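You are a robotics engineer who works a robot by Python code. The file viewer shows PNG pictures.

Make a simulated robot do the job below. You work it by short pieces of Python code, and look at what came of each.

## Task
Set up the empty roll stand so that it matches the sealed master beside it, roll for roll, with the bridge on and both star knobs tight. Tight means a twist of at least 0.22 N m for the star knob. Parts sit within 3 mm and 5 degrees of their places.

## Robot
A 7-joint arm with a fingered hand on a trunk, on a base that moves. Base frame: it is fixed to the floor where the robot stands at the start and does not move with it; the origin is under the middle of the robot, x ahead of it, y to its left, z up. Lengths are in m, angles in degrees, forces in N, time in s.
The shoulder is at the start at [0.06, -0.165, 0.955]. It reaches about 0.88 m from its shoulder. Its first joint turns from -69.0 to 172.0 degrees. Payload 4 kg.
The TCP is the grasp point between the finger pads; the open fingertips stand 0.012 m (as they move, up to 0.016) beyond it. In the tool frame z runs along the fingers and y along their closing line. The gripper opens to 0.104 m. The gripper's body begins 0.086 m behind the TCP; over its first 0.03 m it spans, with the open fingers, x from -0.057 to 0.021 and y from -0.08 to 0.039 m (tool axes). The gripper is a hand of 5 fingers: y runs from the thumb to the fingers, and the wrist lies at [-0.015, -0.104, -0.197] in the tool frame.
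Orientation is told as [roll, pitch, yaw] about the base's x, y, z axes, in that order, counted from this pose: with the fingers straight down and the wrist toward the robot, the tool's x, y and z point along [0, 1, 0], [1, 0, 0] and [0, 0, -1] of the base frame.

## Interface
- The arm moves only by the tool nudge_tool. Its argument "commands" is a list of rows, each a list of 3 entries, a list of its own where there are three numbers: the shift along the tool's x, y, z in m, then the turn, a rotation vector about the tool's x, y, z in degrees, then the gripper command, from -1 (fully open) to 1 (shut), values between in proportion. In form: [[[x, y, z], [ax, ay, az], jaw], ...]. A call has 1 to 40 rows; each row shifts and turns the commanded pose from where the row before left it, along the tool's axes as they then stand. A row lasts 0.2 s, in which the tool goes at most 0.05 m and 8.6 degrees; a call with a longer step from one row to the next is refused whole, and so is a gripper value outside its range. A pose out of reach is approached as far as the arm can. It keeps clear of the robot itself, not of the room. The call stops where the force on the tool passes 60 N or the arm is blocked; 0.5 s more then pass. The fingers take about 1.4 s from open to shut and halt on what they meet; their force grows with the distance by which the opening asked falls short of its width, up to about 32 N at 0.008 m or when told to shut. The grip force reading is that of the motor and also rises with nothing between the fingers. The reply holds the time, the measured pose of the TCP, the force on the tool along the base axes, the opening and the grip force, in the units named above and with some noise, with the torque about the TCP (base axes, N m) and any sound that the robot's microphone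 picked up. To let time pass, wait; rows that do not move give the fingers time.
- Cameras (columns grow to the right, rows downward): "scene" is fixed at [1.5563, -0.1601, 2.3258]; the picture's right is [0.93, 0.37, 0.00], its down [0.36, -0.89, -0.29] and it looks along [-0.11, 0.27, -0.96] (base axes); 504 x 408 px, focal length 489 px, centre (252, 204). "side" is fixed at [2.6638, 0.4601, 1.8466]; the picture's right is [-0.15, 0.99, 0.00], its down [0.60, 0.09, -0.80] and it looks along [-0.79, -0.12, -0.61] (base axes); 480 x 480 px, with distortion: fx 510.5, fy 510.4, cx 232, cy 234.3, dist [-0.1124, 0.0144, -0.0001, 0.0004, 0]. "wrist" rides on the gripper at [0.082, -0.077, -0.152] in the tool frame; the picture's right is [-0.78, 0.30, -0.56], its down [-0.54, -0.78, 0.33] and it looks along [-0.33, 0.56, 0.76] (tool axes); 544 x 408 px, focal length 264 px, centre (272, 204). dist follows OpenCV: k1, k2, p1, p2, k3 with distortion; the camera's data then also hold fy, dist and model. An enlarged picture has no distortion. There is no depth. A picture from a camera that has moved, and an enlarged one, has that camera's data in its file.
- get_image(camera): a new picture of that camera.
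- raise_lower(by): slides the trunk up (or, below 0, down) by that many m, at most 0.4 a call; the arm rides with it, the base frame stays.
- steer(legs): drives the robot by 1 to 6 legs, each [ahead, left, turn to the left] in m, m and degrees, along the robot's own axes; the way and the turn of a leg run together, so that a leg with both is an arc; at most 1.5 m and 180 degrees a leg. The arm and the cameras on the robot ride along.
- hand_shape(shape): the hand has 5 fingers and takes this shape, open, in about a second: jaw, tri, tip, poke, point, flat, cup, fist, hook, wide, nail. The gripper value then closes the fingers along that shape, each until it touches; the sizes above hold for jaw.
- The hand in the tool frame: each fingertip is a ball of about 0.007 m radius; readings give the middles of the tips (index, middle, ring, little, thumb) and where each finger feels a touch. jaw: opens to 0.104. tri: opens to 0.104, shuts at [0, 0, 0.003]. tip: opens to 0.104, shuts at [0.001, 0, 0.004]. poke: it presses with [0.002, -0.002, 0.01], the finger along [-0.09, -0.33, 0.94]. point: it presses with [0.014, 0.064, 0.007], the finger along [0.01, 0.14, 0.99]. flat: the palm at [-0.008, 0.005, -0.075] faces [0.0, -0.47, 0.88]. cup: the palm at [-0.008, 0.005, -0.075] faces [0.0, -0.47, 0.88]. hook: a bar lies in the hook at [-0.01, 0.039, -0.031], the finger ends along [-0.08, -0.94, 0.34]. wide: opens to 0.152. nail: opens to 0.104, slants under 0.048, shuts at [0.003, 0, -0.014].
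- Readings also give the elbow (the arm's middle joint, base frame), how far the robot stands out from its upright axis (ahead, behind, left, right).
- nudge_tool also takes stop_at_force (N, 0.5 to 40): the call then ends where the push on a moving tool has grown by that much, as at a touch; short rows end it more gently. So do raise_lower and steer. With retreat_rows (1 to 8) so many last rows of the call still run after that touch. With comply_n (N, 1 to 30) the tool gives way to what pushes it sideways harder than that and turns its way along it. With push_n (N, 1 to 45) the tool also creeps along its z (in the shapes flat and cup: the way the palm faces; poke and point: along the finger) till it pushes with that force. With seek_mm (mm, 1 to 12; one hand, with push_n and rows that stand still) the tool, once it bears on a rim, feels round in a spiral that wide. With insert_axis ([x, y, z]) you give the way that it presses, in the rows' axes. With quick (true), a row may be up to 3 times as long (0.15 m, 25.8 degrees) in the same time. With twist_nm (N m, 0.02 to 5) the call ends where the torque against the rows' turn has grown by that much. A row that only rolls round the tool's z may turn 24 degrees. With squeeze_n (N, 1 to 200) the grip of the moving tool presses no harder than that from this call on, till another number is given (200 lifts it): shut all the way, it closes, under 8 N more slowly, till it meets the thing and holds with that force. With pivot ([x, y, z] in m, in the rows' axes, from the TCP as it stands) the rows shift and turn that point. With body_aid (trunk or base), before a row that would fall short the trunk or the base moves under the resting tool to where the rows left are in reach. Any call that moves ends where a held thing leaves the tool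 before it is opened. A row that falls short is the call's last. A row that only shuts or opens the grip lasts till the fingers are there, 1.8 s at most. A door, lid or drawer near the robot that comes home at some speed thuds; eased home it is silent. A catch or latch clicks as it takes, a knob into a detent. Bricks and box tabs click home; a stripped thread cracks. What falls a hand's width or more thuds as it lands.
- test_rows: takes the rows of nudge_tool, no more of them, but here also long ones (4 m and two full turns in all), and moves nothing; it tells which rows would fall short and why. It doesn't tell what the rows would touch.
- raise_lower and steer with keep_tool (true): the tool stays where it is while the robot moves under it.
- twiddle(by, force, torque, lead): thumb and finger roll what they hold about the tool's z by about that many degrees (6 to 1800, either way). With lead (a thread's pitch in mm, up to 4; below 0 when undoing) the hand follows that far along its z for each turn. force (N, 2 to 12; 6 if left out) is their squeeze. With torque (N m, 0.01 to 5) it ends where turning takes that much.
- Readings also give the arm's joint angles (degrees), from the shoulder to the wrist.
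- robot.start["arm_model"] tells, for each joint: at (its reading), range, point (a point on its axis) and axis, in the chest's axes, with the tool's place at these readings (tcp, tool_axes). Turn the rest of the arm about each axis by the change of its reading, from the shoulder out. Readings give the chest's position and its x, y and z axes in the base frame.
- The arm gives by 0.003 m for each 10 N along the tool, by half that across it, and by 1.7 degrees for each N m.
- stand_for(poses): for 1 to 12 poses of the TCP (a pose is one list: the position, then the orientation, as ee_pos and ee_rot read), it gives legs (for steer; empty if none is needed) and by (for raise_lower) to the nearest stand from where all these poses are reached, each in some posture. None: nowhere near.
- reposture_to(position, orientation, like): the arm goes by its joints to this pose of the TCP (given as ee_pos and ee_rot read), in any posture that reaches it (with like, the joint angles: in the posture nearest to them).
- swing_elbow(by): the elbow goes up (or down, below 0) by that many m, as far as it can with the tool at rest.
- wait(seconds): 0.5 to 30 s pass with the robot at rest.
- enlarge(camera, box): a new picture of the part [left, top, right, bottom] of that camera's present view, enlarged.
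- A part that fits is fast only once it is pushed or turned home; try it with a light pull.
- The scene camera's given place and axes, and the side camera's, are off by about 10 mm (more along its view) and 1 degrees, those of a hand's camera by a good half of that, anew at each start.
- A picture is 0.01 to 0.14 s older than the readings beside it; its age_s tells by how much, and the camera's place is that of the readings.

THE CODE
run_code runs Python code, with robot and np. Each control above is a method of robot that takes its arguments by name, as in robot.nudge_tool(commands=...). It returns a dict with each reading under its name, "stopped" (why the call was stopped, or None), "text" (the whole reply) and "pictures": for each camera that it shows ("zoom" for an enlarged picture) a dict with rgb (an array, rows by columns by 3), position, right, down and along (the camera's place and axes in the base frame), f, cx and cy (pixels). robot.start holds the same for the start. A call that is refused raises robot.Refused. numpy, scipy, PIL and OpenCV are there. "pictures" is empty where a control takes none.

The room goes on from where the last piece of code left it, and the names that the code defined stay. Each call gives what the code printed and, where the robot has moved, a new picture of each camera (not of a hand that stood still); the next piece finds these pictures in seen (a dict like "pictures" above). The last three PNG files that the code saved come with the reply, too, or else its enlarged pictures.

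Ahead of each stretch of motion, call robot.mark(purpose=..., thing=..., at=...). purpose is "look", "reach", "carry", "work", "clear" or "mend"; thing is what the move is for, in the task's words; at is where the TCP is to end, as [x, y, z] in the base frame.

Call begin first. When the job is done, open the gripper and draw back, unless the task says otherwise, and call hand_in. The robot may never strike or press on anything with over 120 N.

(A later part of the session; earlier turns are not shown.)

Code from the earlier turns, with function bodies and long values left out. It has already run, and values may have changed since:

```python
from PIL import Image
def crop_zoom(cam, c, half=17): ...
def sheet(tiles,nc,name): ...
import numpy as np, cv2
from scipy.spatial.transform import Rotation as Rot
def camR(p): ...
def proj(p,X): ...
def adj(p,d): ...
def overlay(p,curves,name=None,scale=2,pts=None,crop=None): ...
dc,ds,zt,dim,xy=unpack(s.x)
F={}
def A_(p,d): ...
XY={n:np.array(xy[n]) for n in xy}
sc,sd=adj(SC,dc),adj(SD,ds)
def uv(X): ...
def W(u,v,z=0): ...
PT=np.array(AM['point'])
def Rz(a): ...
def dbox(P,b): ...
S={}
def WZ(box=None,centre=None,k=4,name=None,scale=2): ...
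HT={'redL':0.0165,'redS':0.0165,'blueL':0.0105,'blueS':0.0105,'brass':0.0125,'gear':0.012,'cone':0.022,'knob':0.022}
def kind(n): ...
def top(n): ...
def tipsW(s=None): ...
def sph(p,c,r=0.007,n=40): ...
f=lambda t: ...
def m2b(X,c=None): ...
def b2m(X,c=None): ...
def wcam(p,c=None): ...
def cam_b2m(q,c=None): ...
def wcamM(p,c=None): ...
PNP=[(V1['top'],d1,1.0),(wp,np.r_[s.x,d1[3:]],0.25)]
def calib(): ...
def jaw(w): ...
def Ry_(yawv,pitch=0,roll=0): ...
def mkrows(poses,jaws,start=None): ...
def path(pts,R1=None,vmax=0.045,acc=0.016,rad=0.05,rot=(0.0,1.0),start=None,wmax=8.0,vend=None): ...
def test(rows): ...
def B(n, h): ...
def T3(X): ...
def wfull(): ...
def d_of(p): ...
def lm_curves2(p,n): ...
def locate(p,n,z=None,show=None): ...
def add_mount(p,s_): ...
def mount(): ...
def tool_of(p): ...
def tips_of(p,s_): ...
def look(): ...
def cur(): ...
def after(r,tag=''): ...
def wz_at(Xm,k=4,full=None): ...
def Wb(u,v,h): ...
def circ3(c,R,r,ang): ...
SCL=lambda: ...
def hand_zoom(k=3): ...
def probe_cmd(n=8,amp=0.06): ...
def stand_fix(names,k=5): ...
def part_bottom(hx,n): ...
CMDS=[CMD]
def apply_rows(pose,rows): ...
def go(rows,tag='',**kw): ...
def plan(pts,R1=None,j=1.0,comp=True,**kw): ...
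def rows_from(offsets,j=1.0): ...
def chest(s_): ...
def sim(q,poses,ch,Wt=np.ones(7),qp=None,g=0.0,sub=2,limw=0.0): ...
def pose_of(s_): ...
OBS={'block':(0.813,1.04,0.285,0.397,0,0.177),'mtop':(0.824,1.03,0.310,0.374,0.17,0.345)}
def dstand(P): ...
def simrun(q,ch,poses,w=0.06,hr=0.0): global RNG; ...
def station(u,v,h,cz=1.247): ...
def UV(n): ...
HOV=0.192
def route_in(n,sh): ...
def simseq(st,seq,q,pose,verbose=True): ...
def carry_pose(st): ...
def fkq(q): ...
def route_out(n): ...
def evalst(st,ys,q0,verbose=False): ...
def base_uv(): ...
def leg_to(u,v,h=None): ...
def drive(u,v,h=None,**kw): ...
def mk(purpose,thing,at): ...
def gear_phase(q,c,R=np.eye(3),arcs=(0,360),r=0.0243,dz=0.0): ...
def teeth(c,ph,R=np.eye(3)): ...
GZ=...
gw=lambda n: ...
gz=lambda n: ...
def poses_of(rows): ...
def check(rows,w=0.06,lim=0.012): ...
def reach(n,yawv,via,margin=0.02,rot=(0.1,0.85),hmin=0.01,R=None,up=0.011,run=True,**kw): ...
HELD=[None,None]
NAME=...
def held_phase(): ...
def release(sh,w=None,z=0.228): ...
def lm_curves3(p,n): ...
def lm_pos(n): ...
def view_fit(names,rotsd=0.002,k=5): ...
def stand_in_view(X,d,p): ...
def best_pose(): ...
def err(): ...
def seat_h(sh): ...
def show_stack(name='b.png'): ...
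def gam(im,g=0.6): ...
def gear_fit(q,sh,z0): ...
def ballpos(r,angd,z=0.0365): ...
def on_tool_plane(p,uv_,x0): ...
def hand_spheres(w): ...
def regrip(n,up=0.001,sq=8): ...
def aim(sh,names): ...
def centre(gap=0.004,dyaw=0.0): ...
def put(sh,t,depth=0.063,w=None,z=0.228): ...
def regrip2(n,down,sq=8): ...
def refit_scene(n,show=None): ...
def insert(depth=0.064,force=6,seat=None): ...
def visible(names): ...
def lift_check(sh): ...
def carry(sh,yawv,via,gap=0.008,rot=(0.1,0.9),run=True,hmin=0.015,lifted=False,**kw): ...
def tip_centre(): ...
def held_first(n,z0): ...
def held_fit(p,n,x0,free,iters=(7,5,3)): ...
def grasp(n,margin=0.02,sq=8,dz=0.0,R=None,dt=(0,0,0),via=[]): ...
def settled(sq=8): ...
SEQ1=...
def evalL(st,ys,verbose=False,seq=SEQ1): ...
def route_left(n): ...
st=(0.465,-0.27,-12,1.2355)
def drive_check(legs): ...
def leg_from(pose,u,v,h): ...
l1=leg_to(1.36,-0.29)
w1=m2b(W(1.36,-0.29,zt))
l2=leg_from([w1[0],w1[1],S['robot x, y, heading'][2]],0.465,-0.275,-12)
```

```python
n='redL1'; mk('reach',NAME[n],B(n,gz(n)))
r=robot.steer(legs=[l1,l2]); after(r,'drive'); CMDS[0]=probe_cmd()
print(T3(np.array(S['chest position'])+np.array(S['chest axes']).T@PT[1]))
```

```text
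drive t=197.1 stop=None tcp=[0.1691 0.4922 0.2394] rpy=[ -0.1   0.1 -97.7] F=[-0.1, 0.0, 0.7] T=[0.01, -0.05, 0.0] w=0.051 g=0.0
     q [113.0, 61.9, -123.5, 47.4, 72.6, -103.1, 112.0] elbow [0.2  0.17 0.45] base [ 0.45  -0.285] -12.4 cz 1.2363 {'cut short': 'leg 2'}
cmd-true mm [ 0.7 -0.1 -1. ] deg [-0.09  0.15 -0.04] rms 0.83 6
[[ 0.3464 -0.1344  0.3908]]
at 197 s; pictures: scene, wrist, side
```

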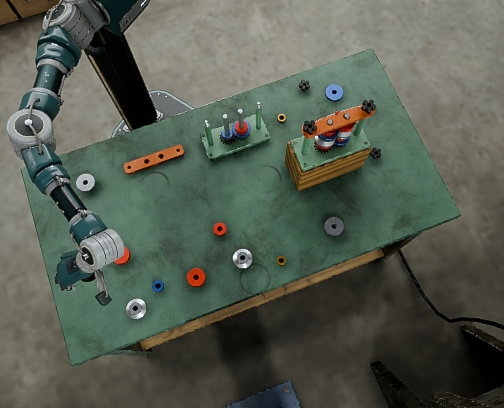

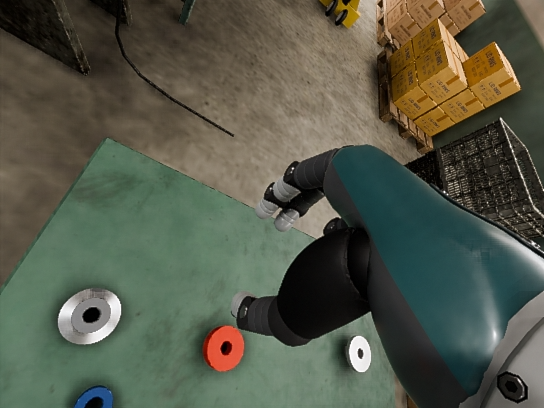

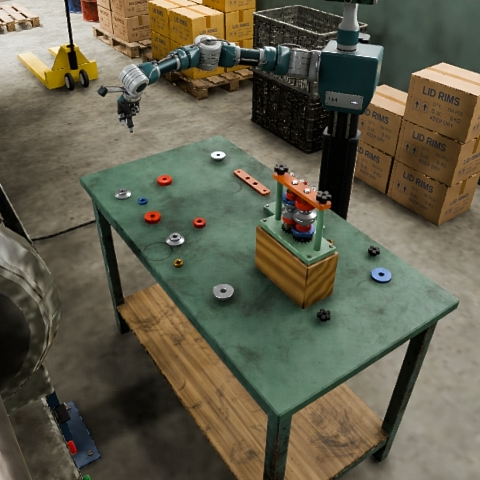

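```python
print(r['text'])
d,p,ims=view_fit(['redL1','coneB','coneA','blueS1']); sheet(ims,4,'a.png'); PNP.append((p,d,0.8)); CAL=calib()
for p,d,w in PNP:
    a_=adj(p,d); b_=wcamM(p); print((((a_['position']+0.25*a_['along'])-(b_['position']+0.25*b_['along']))*1000).round(1), np.degrees(Rot.from_matrix(camR(b_).T@camR(a_)).as_rotvec()).round(2))
```

```text
clock: 197.1
ee_pos: [1.0949, -0.1463, 1.087]
ee_rot: [-0.2, 0.1, -145.7]
wrist_force: [-0.1, 0.0, 0.7]
wrist_torque: [0.01, -0.05, 0.0]
gripper_width: 0.051
grasp_force: 0.0
shape: tri
fingertips: [[0.0091, 0.0331, 0.0039], [-0.0094, 0.0328, 0.0042], [-0.025, -0.0072, -0.056], [-0.0354, -0.0076, -0.0611], [0.0005, -0.0342, 0.003]]
joint angles: [113.0, 61.9, -123.5, 47.4, 72.6, -103.1, 112.0]
elbow: [0.901, 0.1077, 1.2976]
trunk travel left (down, up): [-0.73, 0.18]
robot x, y, heading: [0.7795, 0.6052, -12.4]
stands out: [0.583, 0.24, 0.24, 0.718]
chest position: [0.7811, 0.5981, 1.2363]
chest axes: [[0.977, -0.2133, -0.0022], [0.2134, 0.977, 0.004], [0.0013, -0.0044, 1.0]]
cut short: leg 2
fit med res 0.59 n 341 / 400
3dof [ 0.9  0.4 -0.6] 6dof [0.  0.6 0.3] [-0.05 -0.13 -0.05]
cal [ 0.0103 -0.0048  0.0095  0.005  -0.0133  0.0087 -0.0003  0.0072 -0.0051 -0.0046  0.0032 -0.0002 -0.0003] rms 0.64
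[ 0.4 -0.1  0.8] [0.09 0.01 0.08]
[1.8 0.6 0.6] [0.09 0.02 0.08]
[-0.7 -0.3  0.2] [-0.02  0.05 -0.06]
[-0.1  0.6 -0.5] [-0.22 -0.03  0.12]
[ 0.3 -0.3  0.1] [ 0.02 -0.08 -0.02]
[ 0.   0.  -0.5] [ 0.02  0.05 -0.09]
[-2.4 -0.3  0.9] [-0.03 -0.18  0.13]
[ 0.3  0.5 -0.1] [0.04 0.12 0.03]
at 197 s; pictures: a.png
```

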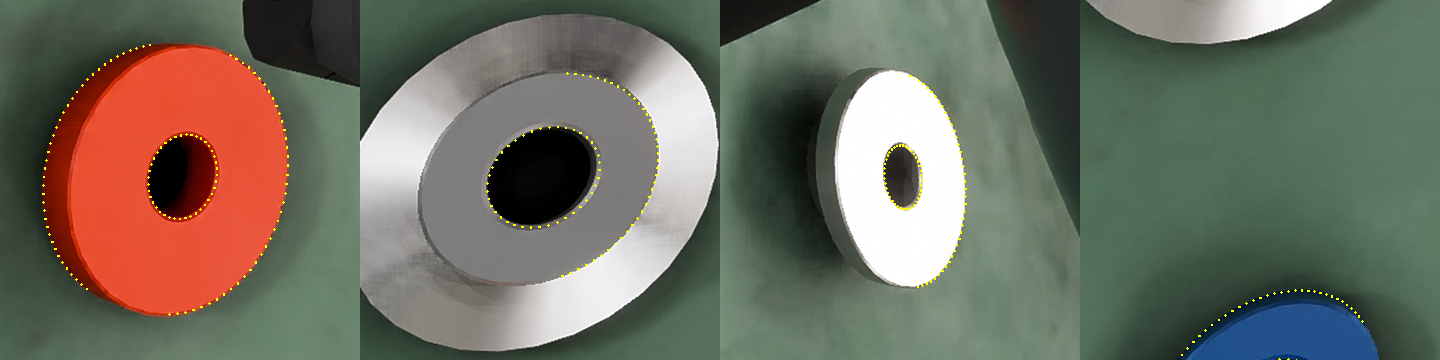

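```python
def dstand(P):
    d=np.full(len(P),9.)
    for n_,r_,h in(('P1',0.009,0.18),('A',0.008,0.173),('B',0.008,0.173),('P2',0.009,0.18),('A',0.03,seat_h('A')),('B',0.03,seat_h('B'))):
        c=uv(F[n_]); dr=np.maximum(0,np.linalg.norm(P[:,:2]-c,axis=1)-r_); d=np.minimum(d,np.hypot(dr,np.maximum(0,P[:,2]-h)))
    return d
LM_A=['B','P2','botP2','brass3','botP1','bh3']; LM_B=['P2','botP2','brass3','botP1','blueL2','knob1']
def fetch(n,yp,via_out,sh,ys,via_in,lms,thin=False,rot_out=(0.15,0.85),rot_in=(0.1,0.9),margin=0.018,**kw):
    r=reach(n,yp,via_out,margin=margin,rot=rot_out,**kw)
    if not r or r['stopped']: return False
    grasp(n,margin=margin,R=Ry_(yp)); Image.open('a.png').save('c.png'); hx=HELD[1]
    if not settled() or hx[2]>0.0021 or np.linalg.norm(hx[:2]-tip_centre())>0.002: print('CHECK GRIP'); return False
    lifted=thin or S['grasp_force']<7.2
    if lifted and not lift_check(sh): print('CHECK LIFT'); return False
    r=carry(sh,ys,via_in,rot=rot_in,lifted=lifted)
    if not r: return False
    aim(sh,lms); return True
fetch(n,-20,[B(n,0.13)],'A',35,route_left(n)[::-1],LM_A,rot_out=(0,0.85))
```

```text
sim [ 110.   92. -138.   99.   42.  -53.   88.] [0.07 0.07 0.38] {'armM': 0.488, 'armS': 0.338, 'handM': 0.45, 'handS': 0.301, 'err': 0.0, 'tab': 0.182, 'dq': 11.997}
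13 rows: every row is in reach
reach t=200.7 stop=None tcp=[0.232  0.397  0.0238] rpy=[  0.1   0.  -20. ] F=[0.1, 0.4, 0.2] T=[0.0, 0.0, -0.01] w=0.0723 g=0.1
     q [101.6, 90.7, -131.7, 98.4, 40.8, -51.6, 90.2] elbow [0.08 0.07 0.39] base [ 0.45  -0.284] -12.4 cz 1.2455 
     true-cmd mm [ 2.3  1.  -0.7] deg [ 0.08 -0.15  0.02]
locate redL1 diff mm [1.5 2.3]
grasp t=203.8 stop=None tcp=[0.2269 0.3966 0.0127] rpy=[  0.1  -0.  -20.1] F=[0.6, -0.4, -0.1] T=[0.0, 0.0, -0.02] w=0.0449 g=7.8
     q [100.2, 90.1, -132.5, 97.5, 39.7, -49.8, 92.1] elbow [0.07 0.08 0.39] base [ 0.45  -0.284] -12.4 cz 1.2455 {'mean force': [-0.04, 0.1, -0.19], 'touch': [[0.009, 0.0253, 0.0042], [-0.0051, 0.0244, 0.0035], None, None, [-0.0005, -0.0272, 0.0028]]}
     true-cmd mm [ 1.2 -1.1  0.7] deg [ 0.12 -0.29 -0.  ]
     tips [[0.0085, 0.029, 0.0042], [-0.0085, 0.0283, 0.0045], [-0.0251, -0.0068, -0.0633], [-0.0357, -0.0062, -0.0689], [-0.0004, -0.0329, 0.003]]
     tcp over table 0.0135 settled True
held redL1 top centre mm [ 2.5 -1.  -2.6] tilt [0. 0.] size 0.0
held redL1 top centre mm [ 2.3 -1.2 -2.6] tilt [0. 0.] size 0.0088
     tip centre [-0.2 -1. ]
CHECK GRIP
at 204 s; pictures: scene, wrist, side, a.png, c.png
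```

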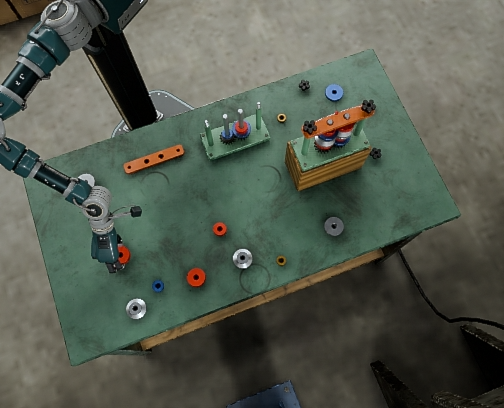

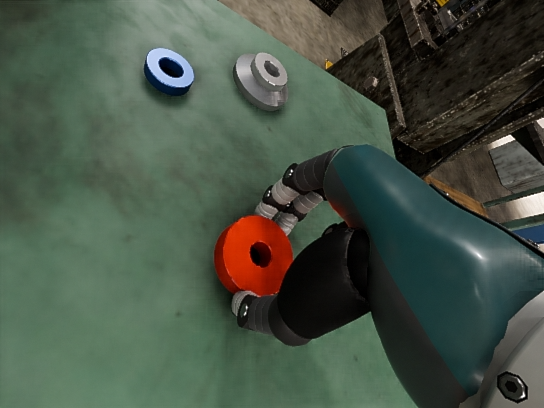

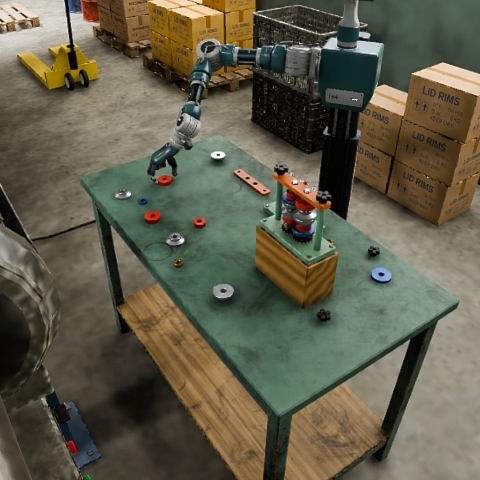

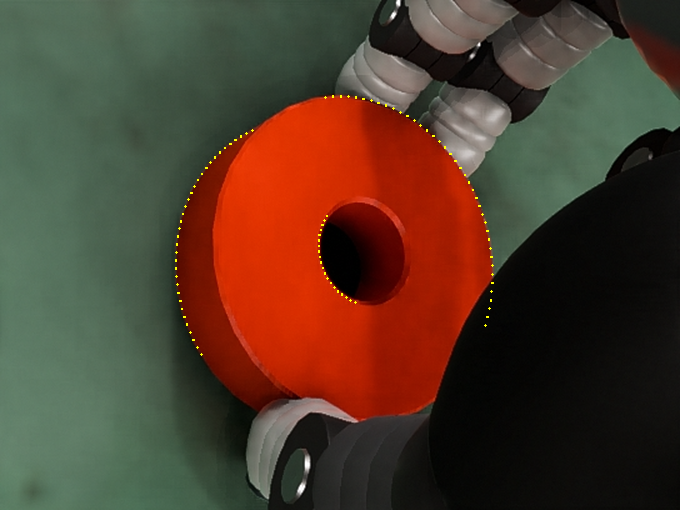

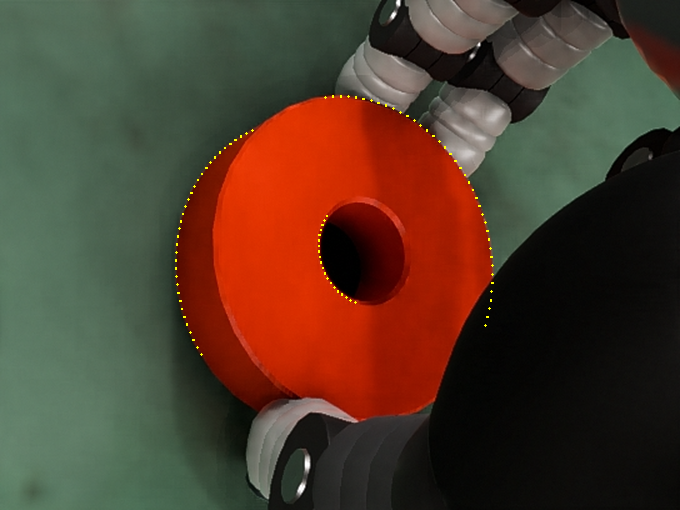

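```python
def fetch(n,yp,via_out,sh,ys,via_in,lms,thin=False,rot_out=(0.15,0.85),rot_in=(0.1,0.9),margin=0.018,**kw):
    r=reach(n,yp,via_out,margin=margin,rot=rot_out,**kw)
    if not r or r['stopped']: return False
    grasp(n,margin=margin,R=Ry_(yp)); Image.open('a.png').save('c.png'); hx=HELD[1]
    if not settled() or hx[2]>0.0021 or np.linalg.norm(hx[:2]-tip_centre())>0.0032: print('CHECK GRIP'); return False
    lifted=thin or S['grasp_force']<7.2
    if lifted and not lift_check(sh): print('CHECK LIFT'); return False
    r=carry(sh,ys,via_in,rot=rot_in,lifted=lifted)
    if not r: return False
    aim(sh,lms); return True
LM_A=['B','P2','botP2','brass3','botP1','blueL2','knob1']
r=carry('A',35,route_left(n)[::-1])
if r: aim('A',LM_A)
```

```text
sim [ 107.   44. -110.  129.   56.  -75.   93.] [0.31 0.2  0.47] {'armM': 0.291, 'armS': 0.182, 'handM': 0.15, 'handS': 0.024, 'err': 0.0, 'tab': 0.173, 'dq': 7.506}
19 rows: every row is in reach
carry t=208.0 stop=None tcp=[0.6679 0.1543 0.1935] rpy=[ 0.1 -0.3 34.9] F=[1.1, 0.1, -2.1] T=[0.0, 0.0, 0.0] w=0.0449 g=8.1
     q [100.3, 45.6, -102.4, 129.8, 54.5, -79.6, 90.1] elbow [0.3  0.2  0.44] base [ 0.45  -0.284] -12.4 cz 1.2445 {'touch': [[0.0093, 0.025, 0.0042], [-0.0061, 0.0236, 0.0046], None, None, [0.0002, -0.027, 0.0035]]}
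     true-cmd mm [ 0.7 -1.6 -0.5] deg [ 0.01 -0.32 -0.16]
held redL1 top centre mm [ 2.9 -0.8 -2.6] tilt [ 1.2 -1.2] size 0.0106
['B', 'P2', 'botP2', 'brass3', 'botP1']
fit med res 0.5 n 253 / 304
3dof [-0.8  0.3 -0.1] 6dof [-0.8  0.4 -0.1] [-0.12  0.02  0.18]
shaft top - part bottom mm [-1.4  1.3 -7.8] axis tilt deg [-1.1 -0.9]
at 208 s; pictures: scene, wrist, side, a.png
```

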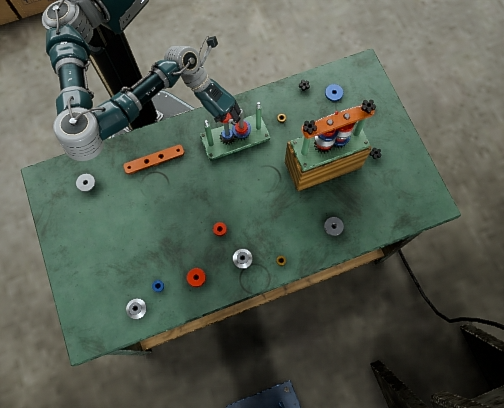

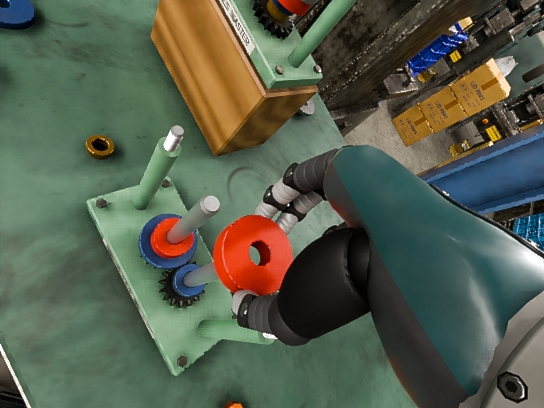

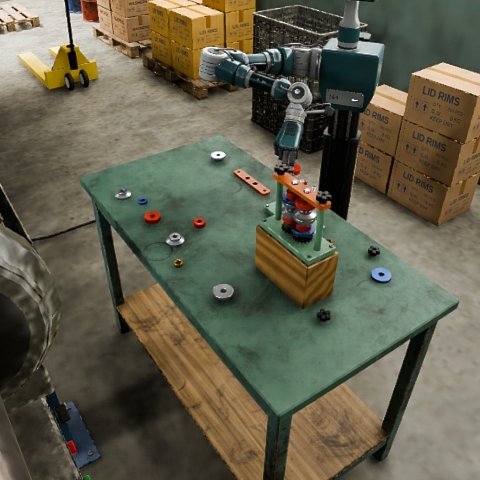

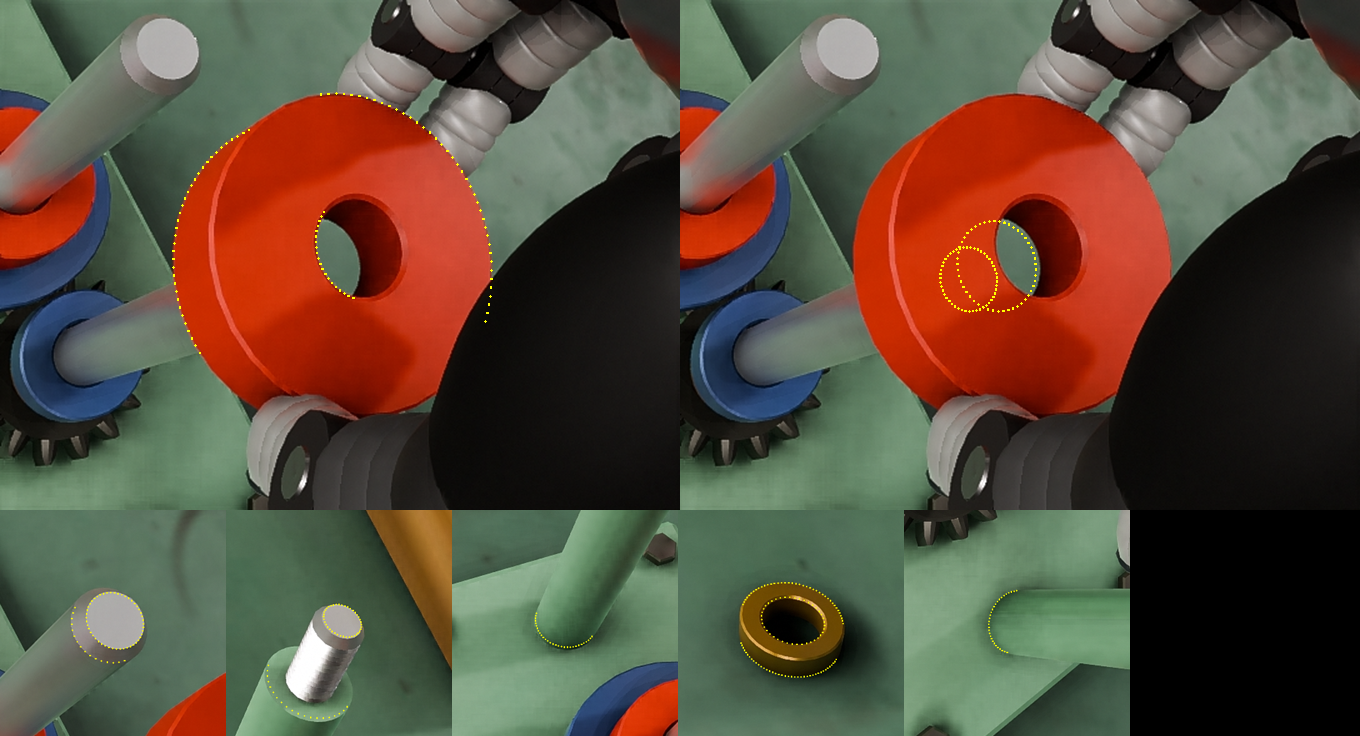

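```python
GZ.update(coneB=0.0222,coneC=0.0222,coneA=0.0208,coneD=0.0208)
ok=put('A','redL')
```

```text
insert t=212.3 stop=None tcp=[0.6689 0.1531 0.1109] rpy=[ 0.  -0.4 34.9] F=[-0.1, -3.9, -2.5] T=[-0.04, -0.02, -0.01] w=0.0455 g=7.9
     q [91.4, 43.8, -108.9, 127.6, 40.8, -75.8, 95.6] elbow [0.32 0.21 0.4 ] base [ 0.45  -0.284] -12.4 cz 1.2428 {'touch': [[0.0091, 0.0247, 0.0044], [-0.0064, 0.0235, 0.0041], None, None, [-0.0007, -0.0272, 0.0036]]}
     true-cmd mm [ 1.6 -1.1  1.9] deg [-0.07 -0.32 -0.14]
release t=215.7 stop=None tcp=[0.67   0.1518 0.2299] rpy=[ 0.1 -0.4 35. ] F=[0.0, 0.8, 0.0] T=[-0.02, -0.01, -0.01] w=0.0653 g=0.1
     q [103.2, 45.6, -98.7, 129.4, 60.0, -81.8, 87.7] elbow [0.3  0.2  0.46] base [ 0.45  -0.284] -12.4 cz 1.2469 
     true-cmd mm [0.9 0.9 0.6] deg [ 0.03 -0.37 -0.06]
at 216 s; pictures: scene, wrist, side, c.png, b.png
```

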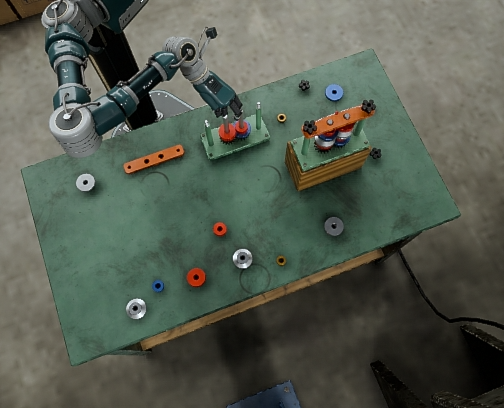

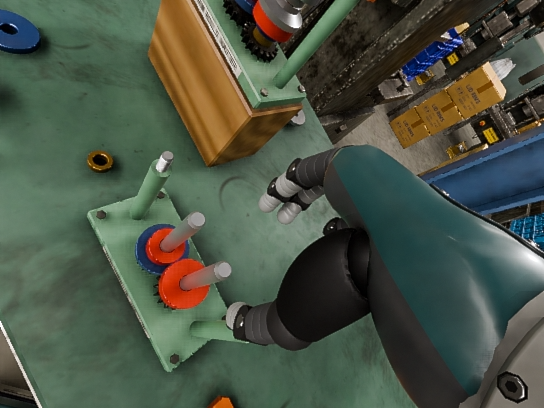

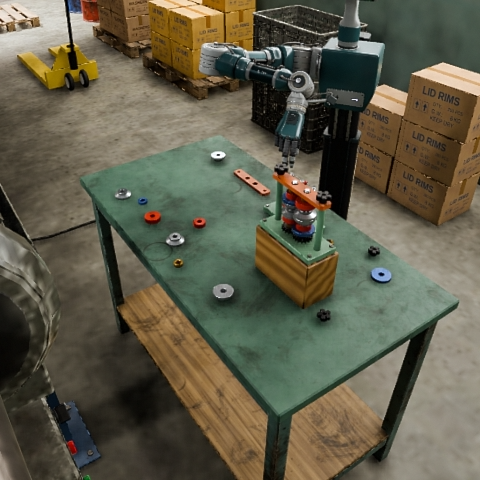

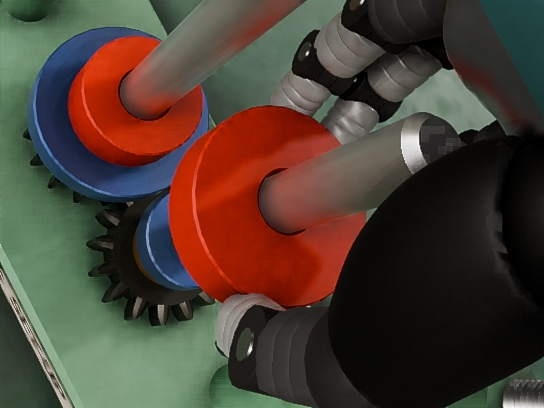

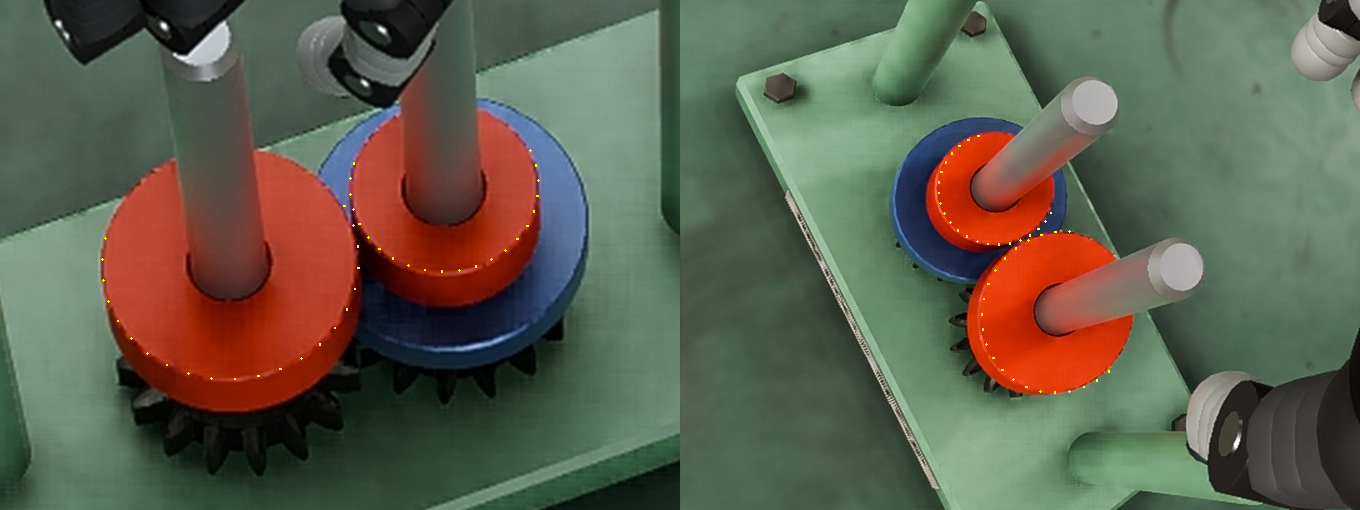

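```python
n='coneB'
fetch(n,-10,route_left(n),'A',35,route_left(n)[::-1],LM_A,thin=True)
```

```text
sim [  79.   67. -110.   47.   82.  -33.   41.] [0.18 0.17 0.36] {'armM': 0.298, 'armS': 0.213, 'handM': 0.163, 'handS': 0.038, 'err': 0.0, 'tab': 0.192, 'dq': 10.42}
19 rows: every row is in reach
reach t=220.5 stop=None tcp=[0.2273 0.5672 0.0356] rpy=[  0.2  -0.  -10. ] F=[-0.4, 0.3, 0.8] T=[-0.01, 0.0, -0.01] w=0.0538 g=0.1
     q [75.7, 67.5, -103.7, 49.2, 77.5, -34.5, 42.8] elbow [0.18 0.16 0.37] base [ 0.45  -0.284] -12.4 cz 1.2525 
     true-cmd mm [1.3 1.2 1.7] deg [ 0.1  -0.17  0.01]
locate coneB diff mm [-0.6 -0.8]
grasp t=223.6 stop=None tcp=[0.2259 0.5678 0.0244] rpy=[ 0.2 -0.2 -9.9] F=[-0.9, 0.3, 3.4] T=[-0.08, -0.06, 0.02] w=0.0269 g=8.3
     q [73.7, 66.5, -103.4, 47.3, 78.5, -32.7, 42.2] elbow [0.18 0.16 0.36] base [ 0.45  -0.284] -12.4 cz 1.2525 {'mean force': [0.71, -1.53, 3.45], 'touch': [None, [-0.004, 0.0152, 0.013], None, None, [-0.0008, -0.0234, 0.004]]}
     true-cmd mm [2.  0.9 2.9] deg [ 0.03 -0.54 -0.02]
close t=224.4 stop=None tcp=[0.2255 0.5672 0.0248] rpy=[  0.2  -0.2 -10. ] F=[-0.6, 0.1, 4.4] T=[-0.1, -0.06, -0.03] w=0.0258 g=8.3
     q [73.7, 66.5, -103.4, 47.3, 78.5, -32.7, 42.2] elbow [0.18 0.16 0.36] base [ 0.45  -0.285] -12.4 cz 1.2523 {'mean force': [-0.32, -0.25, 4.25], 'touch': [[0.0073, 0.013, 0.0037], [-0.0043, 0.0147, 0.0108], None, None, [-0.001, -0.0216, 0.0037]]}
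     true-cmd mm [1.3 0.8 3.3] deg [-0.04 -0.44 -0.06]
     tips [[0.0073, 0.0167, 0.0037], [-0.0082, 0.0171, 0.0048], [-0.0251, -0.0065, -0.0617], [-0.0365, -0.0088, -0.0682], [0.0004, -0.0272, 0.0033]]
     tcp over table 0.0244 settled True
held coneB top centre mm [ 0.1 -4.   2.7] tilt [0. 0.] size 0.0
held coneB top centre mm [ 0.1 -4.   2.7] tilt [0. 0.] size 0.0052
     tip centre [-0. -4.]
CHECK GRIP
at 224 s; pictures: scene, wrist, side, a.png, c.png
```

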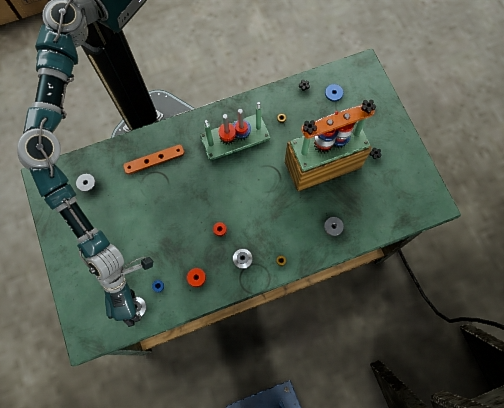

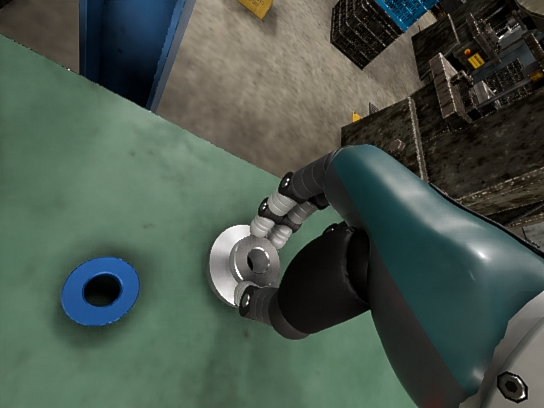

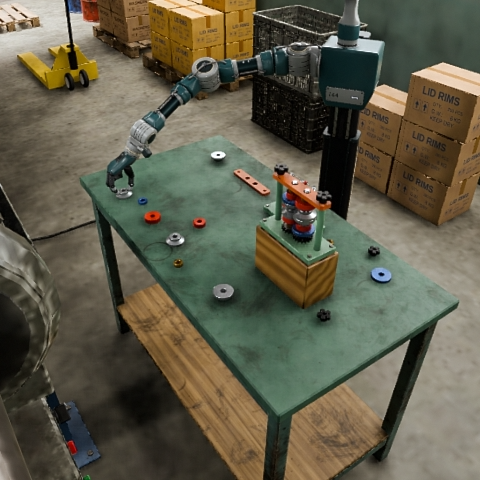

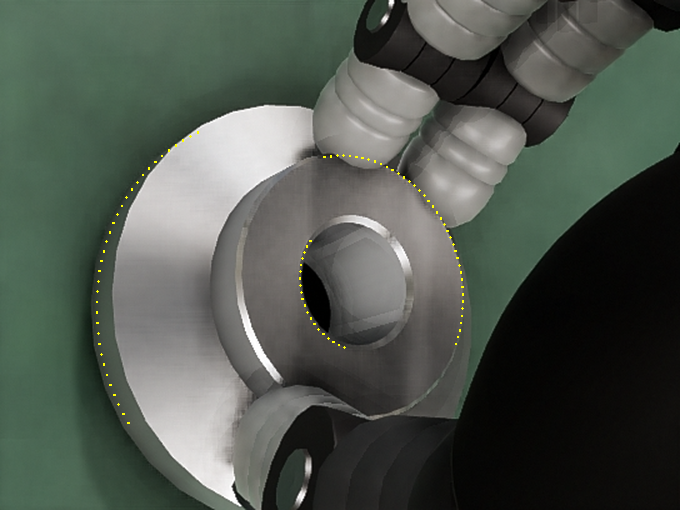

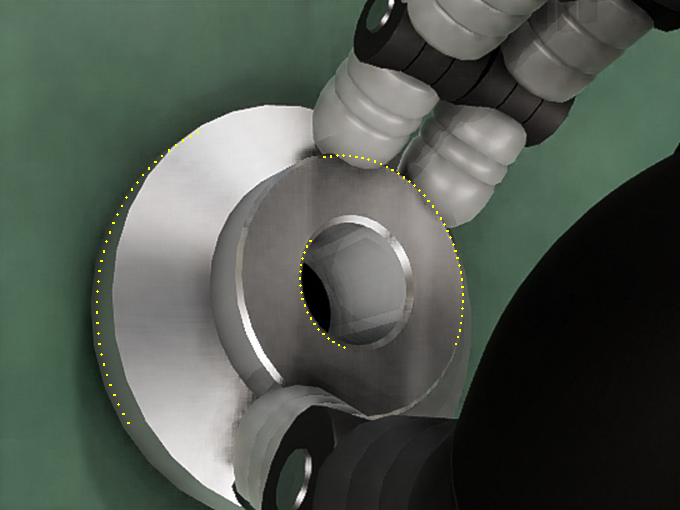

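```python
print(lift_check('A')); print(S['touch'] if 'touch' in S else None)
```

```text
lift t=226.3 stop=stopped in row 4: the held thing left the tool; the commanded pose is now the measured one tcp=[0.2266 0.5684 0.038 ] rpy=[  0.3   0.  -10.1] F=[0.5, -0.8, -0.2] T=[-0.03, 0.0, -0.01] w=0.008 g=0.1
     q [75.4, 67.6, -102.6, 48.9, 77.6, -35.0, 41.9] elbow [0.18 0.16 0.36] base [ 0.45  -0.284] -12.4 cz 1.2514 {'stopped in row 4': 'the held thing left the tool; the commanded pose is now the measured one'}
cmd-true mm [-1.4 -0.1  0.7] deg [-0.14  0.01 -0.02] rms 1.0 6
     true-cmd mm [ 1.1  0.4 -0.6] deg [ 0.09  0.04 -0.01]
False
None
at 226 s; pictures: scene, wrist, side
```

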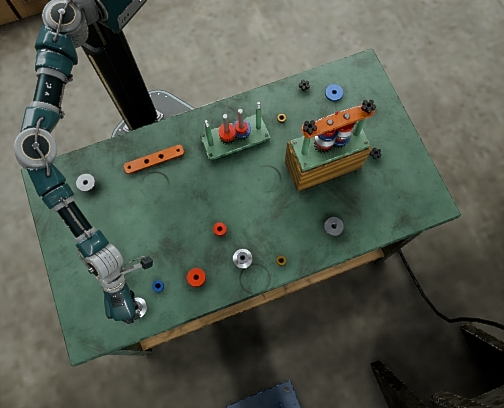

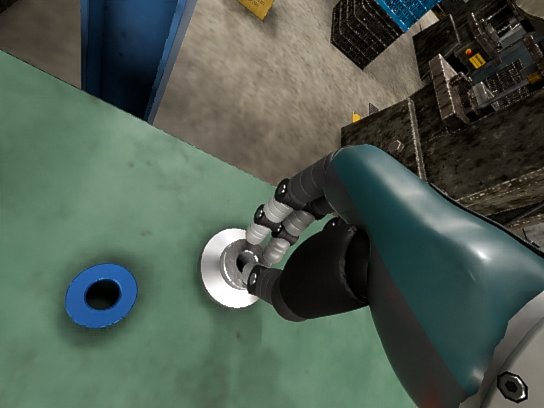

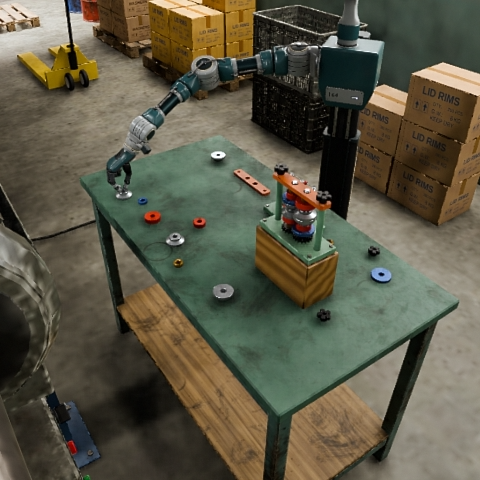

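```python
x=refit_scene(n); XY[n]=x
mk('mend',NAME[n],B(n,0.0222))
go(plan([B(n,0.046)],Ry_(-10),j=jaw(0.04),comp=False,vmax=0.008),'up')
r=robot.hand_shape(shape='tip'); after(r,'shape'); print(r['fingertips'])
rows=plan([B(n,0.0325)],Ry_(-10),j=jaw(0.05),comp=False,vmax=0.005,acc=0.004)+[[[0,0,0],[0,0,0],jaw(0.05)]]; r=go(rows,'down'); print(r['fingertips'])
t,R=best_pose(); ps_,_=crop_zoom('side',proj(sd,b2m(t+[0,0,0.01]))[0]); q=A_(ps_,ds); overlay(q,[sph(q,b2m(x),n=20) for x in t+np.array(r['fingertips'])@R.T],'b.png',scale=2.4)
WZ(centre=(265,250),k=3,name='a.png');
```

```text
fit med res 1.16 n 89 / 160
moved mm [-1.9918 -0.8736]
up t=227.3 stop=None tcp=[0.2246 0.5666 0.0472] rpy=[  0.3  -0.  -10. ] F=[-0.4, -0.3, 0.1] T=[0.01, 0.03, 0.0] w=0.0391 g=0.1
     q [76.4, 68.8, -102.4, 50.7, 76.6, -36.0, 42.4] elbow [0.17 0.16 0.37] base [ 0.45  -0.284] -12.4 cz 1.2514 
     true-cmd mm [ 0.7  0.7 -0.1] deg [ 0.11 -0.2  -0.06]
shape t=228.2 stop=None tcp=[0.2245 0.5666 0.0473] rpy=[  0.3  -0.  -10. ] F=[0.3, 0.4, 0.1] T=[0.0, 0.03, 0.02] w=0.0956 g=0.0
     q [76.4, 68.8, -102.4, 50.7, 76.6, -36.0, 42.4] elbow [0.17 0.16 0.37] base [ 0.45  -0.284] -12.4 cz 1.2514 
[[0.0001, 0.0576, 0.0026], [-0.0094, -0.0045, -0.0439], [-0.0245, -0.0071, -0.0561], [-0.035, -0.009, -0.0619], [-0.0002, -0.0583, 0.0021]]
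down t=230.3 stop=None tcp=[0.2229 0.5668 0.0329] rpy=[  0.2   0.1 -10.1] F=[-0.9, -0.2, -0.2] T=[0.02, 0.01, 0.04] w=0.0511 g=0.0
     q [74.4, 67.5, -102.2, 48.7, 77.7, -34.3, 41.9] elbow [0.18 0.16 0.36] base [ 0.45  -0.284] -12.4 cz 1.2514 
     true-cmd mm [-0.2 -0.7  0.3] deg [ 0.15 -0.16 -0.08]
[[-0.0001, 0.0294, 0.0038], [-0.0085, -0.0037, -0.0484], [-0.0245, -0.0071, -0.0561], [-0.037, -0.0085, -0.0625], [-0.0001, -0.0365, 0.0025]]
at 230 s; pictures: scene, wrist, side, b.png, a.png
```

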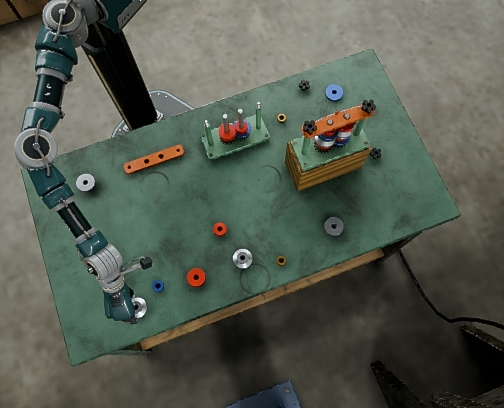

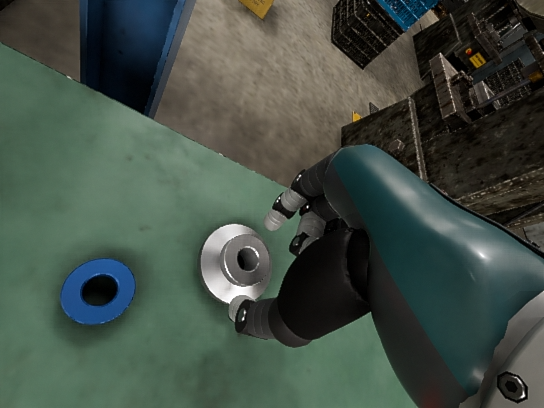

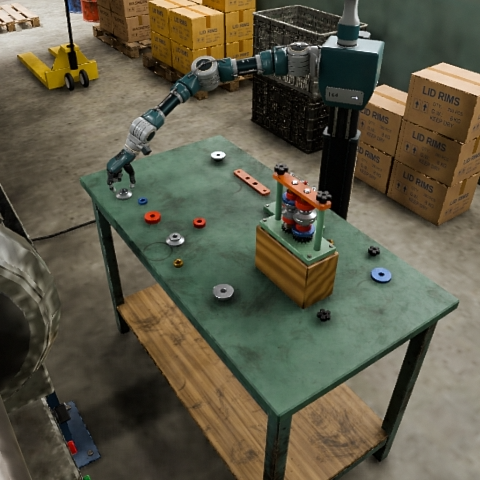

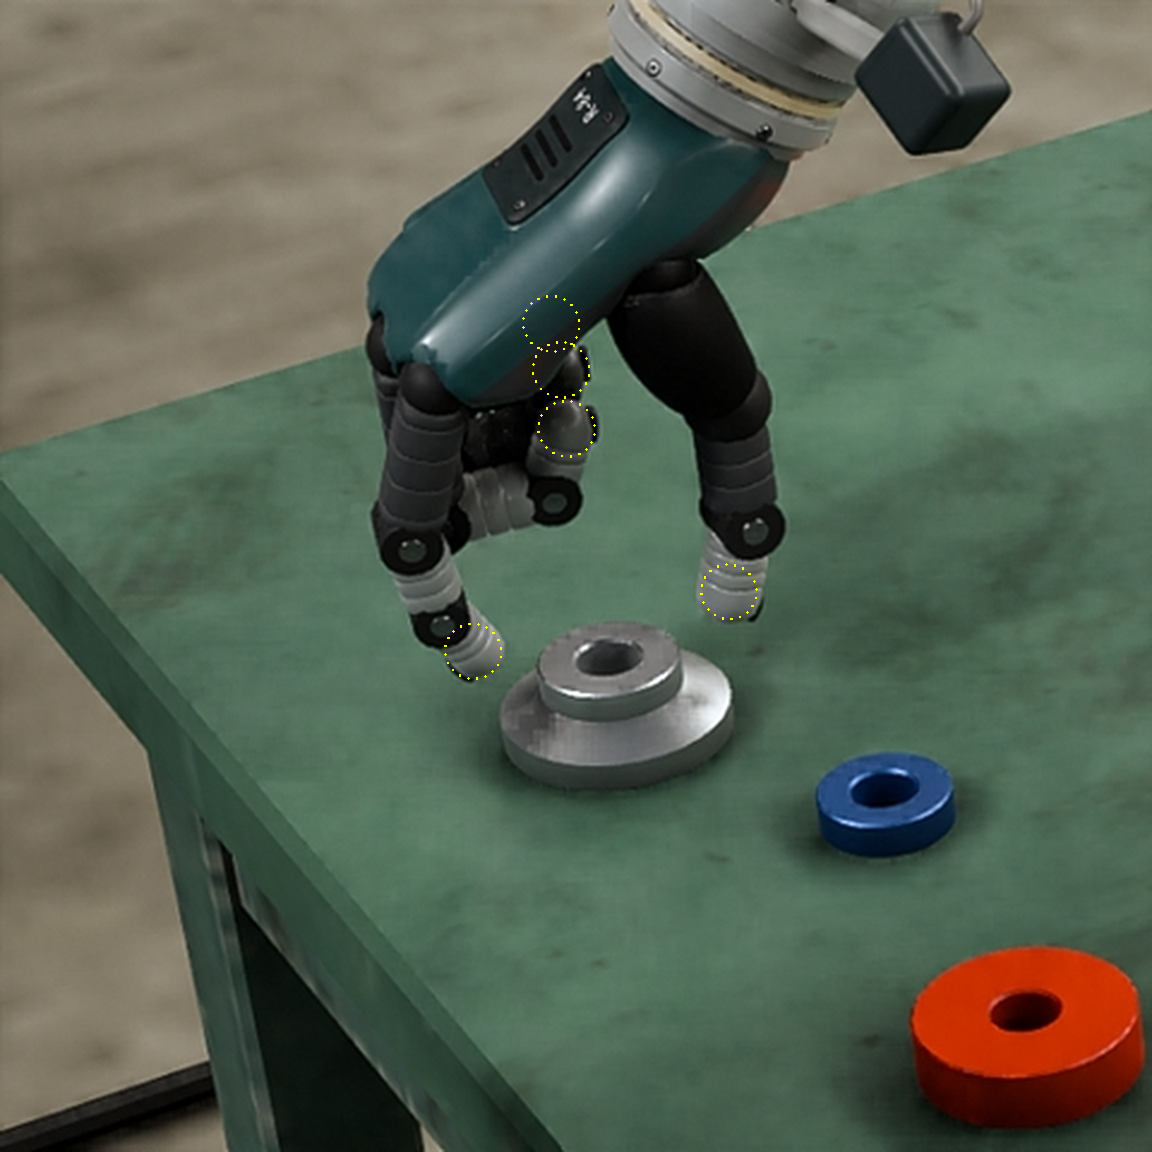

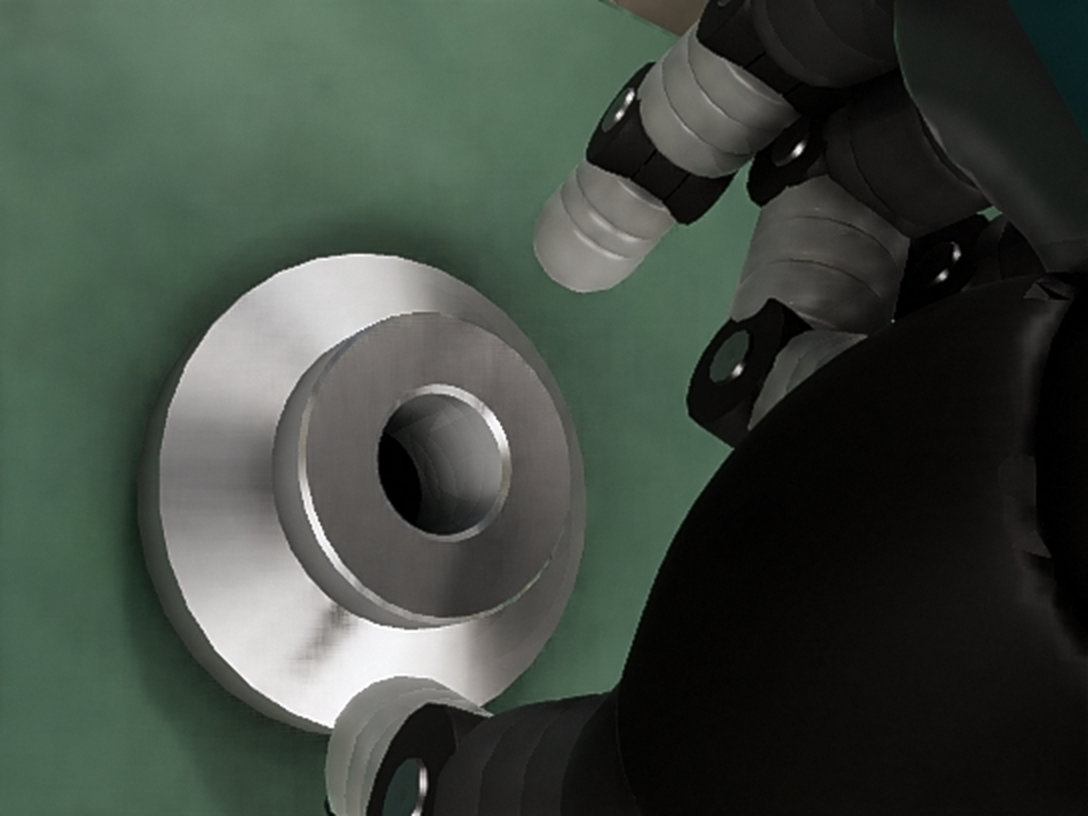

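```python
def settled(sq=8):
    tc=S.get('touch'); idx=(0,1,4) if S['shape']=='tri' else (0,4)
    return S['grasp_force']>0.68*sq and tc is not None and all(tc[i] is not None for i in idx)
def tip_centre():
    f=np.array(S['fingertips']); th=f[4]+[0,0.001,0]
    if S['shape']!='tri': return 0.5*(f[0]+th)[:2]
    a=0.5*(f[0]+f[1]); hw=0.5*abs(f[0][0]-f[1][0])
    y=(a[1]**2+hw**2-th[1]**2)/(2*(a[1]-th[1])); return np.array([0.5*(a[0]+th[0]),y])
def part_in_tool(n):
    """lying part's centre in the tool frame, from the wrist picture"""
    tb,Rt=best_pose(); z0=tb[2]-(B(n,0)[2]+HT[kind(n)]*SCL()); c=Rt.T@(B(n,0)-tb)
    hx,im=held_fit(WZ(centre=proj(wcamM(S['full']),top(n))[0],k=3.2),n,[c[0],c[1],z0,0,0,0],[0,1],iters=(22,14,8,4,3)); im.save('b.png'); return hx
def pinch(n,z,sq,w,R,centre_y=-0.003):
    hx=part_in_tool(n); tb,Rt=best_pose(); c=tb+Rt@hx[:3]; gm=B(n,0)
    tgt=np.r_[c[:2],gm[2]+z]-R@[0,centre_y,0]; tgt[2]+=err()[0][2]*0.7-0.0006
    rows=plan([tgt],R,j=jaw(w),vmax=0.006,acc=0.005)+[[[0,0,0],[0,0,0],1.0]]*4
    r=go(rows,'pinch',squeeze_n=sq)
    for k in range(2):
        if settled(sq): break
        r=go([[[0,0,0],[0,0,0],1.0]]*3,'close',squeeze_n=sq)
    tb,Rt=best_pose(); print('     tips',r['fingertips'],'tcp over table',round(tb[2]-gm[2],4),'settled',settled(sq))
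    return held_first(n,tb[2]-(gm[2]+HT[kind(n)]*SCL()))
hx=pinch(n,0.0218,5,0.05,Ry_(-10,pitch=0))
```

```text
held coneB top centre mm [ 3.8 -3.1 11.1] tilt [0. 0.] size 0.0
pinch t=233.2 stop=None tcp=[0.2259 0.5667 0.0223] rpy=[ -0.2   0.1 -10. ] F=[-0.3, 0.1, 1.2] T=[-0.04, -0.05, 0.02] w=0.0298 g=3.5
     q [73.0, 66.0, -102.1, 46.8, 78.0, -33.5, 41.9] elbow [0.18 0.16 0.36] base [ 0.45  -0.284] -12.4 cz 1.2514 {'mean force': [0.22, -0.29, 1.5], 'touch': [[0.0016, 0.0195, 0.0085], None, None, None, [0.0011, -0.021, 0.0027]]}
     true-cmd mm [-0.5 -0.7  1.3] deg [ 0.1   0.02 -0.01]
     tips [[-0.0003, 0.0199, 0.0033], [-0.0093, -0.0026, -0.0539], [-0.0258, -0.0068, -0.0618], [-0.0363, -0.0079, -0.0678], [0.0002, -0.027, 0.003]] tcp over table 0.0224 settled True
held coneB top centre mm [ 0.4 -2.1  0.7] tilt [0. 0.] size 0.0
held coneB top centre mm [ 0.4 -2.1  0.7] tilt [0. 0.] size 0.0066
     tip centre [-0. -3.]
at 233 s; pictures: scene, wrist, side, b.png, a.png
```

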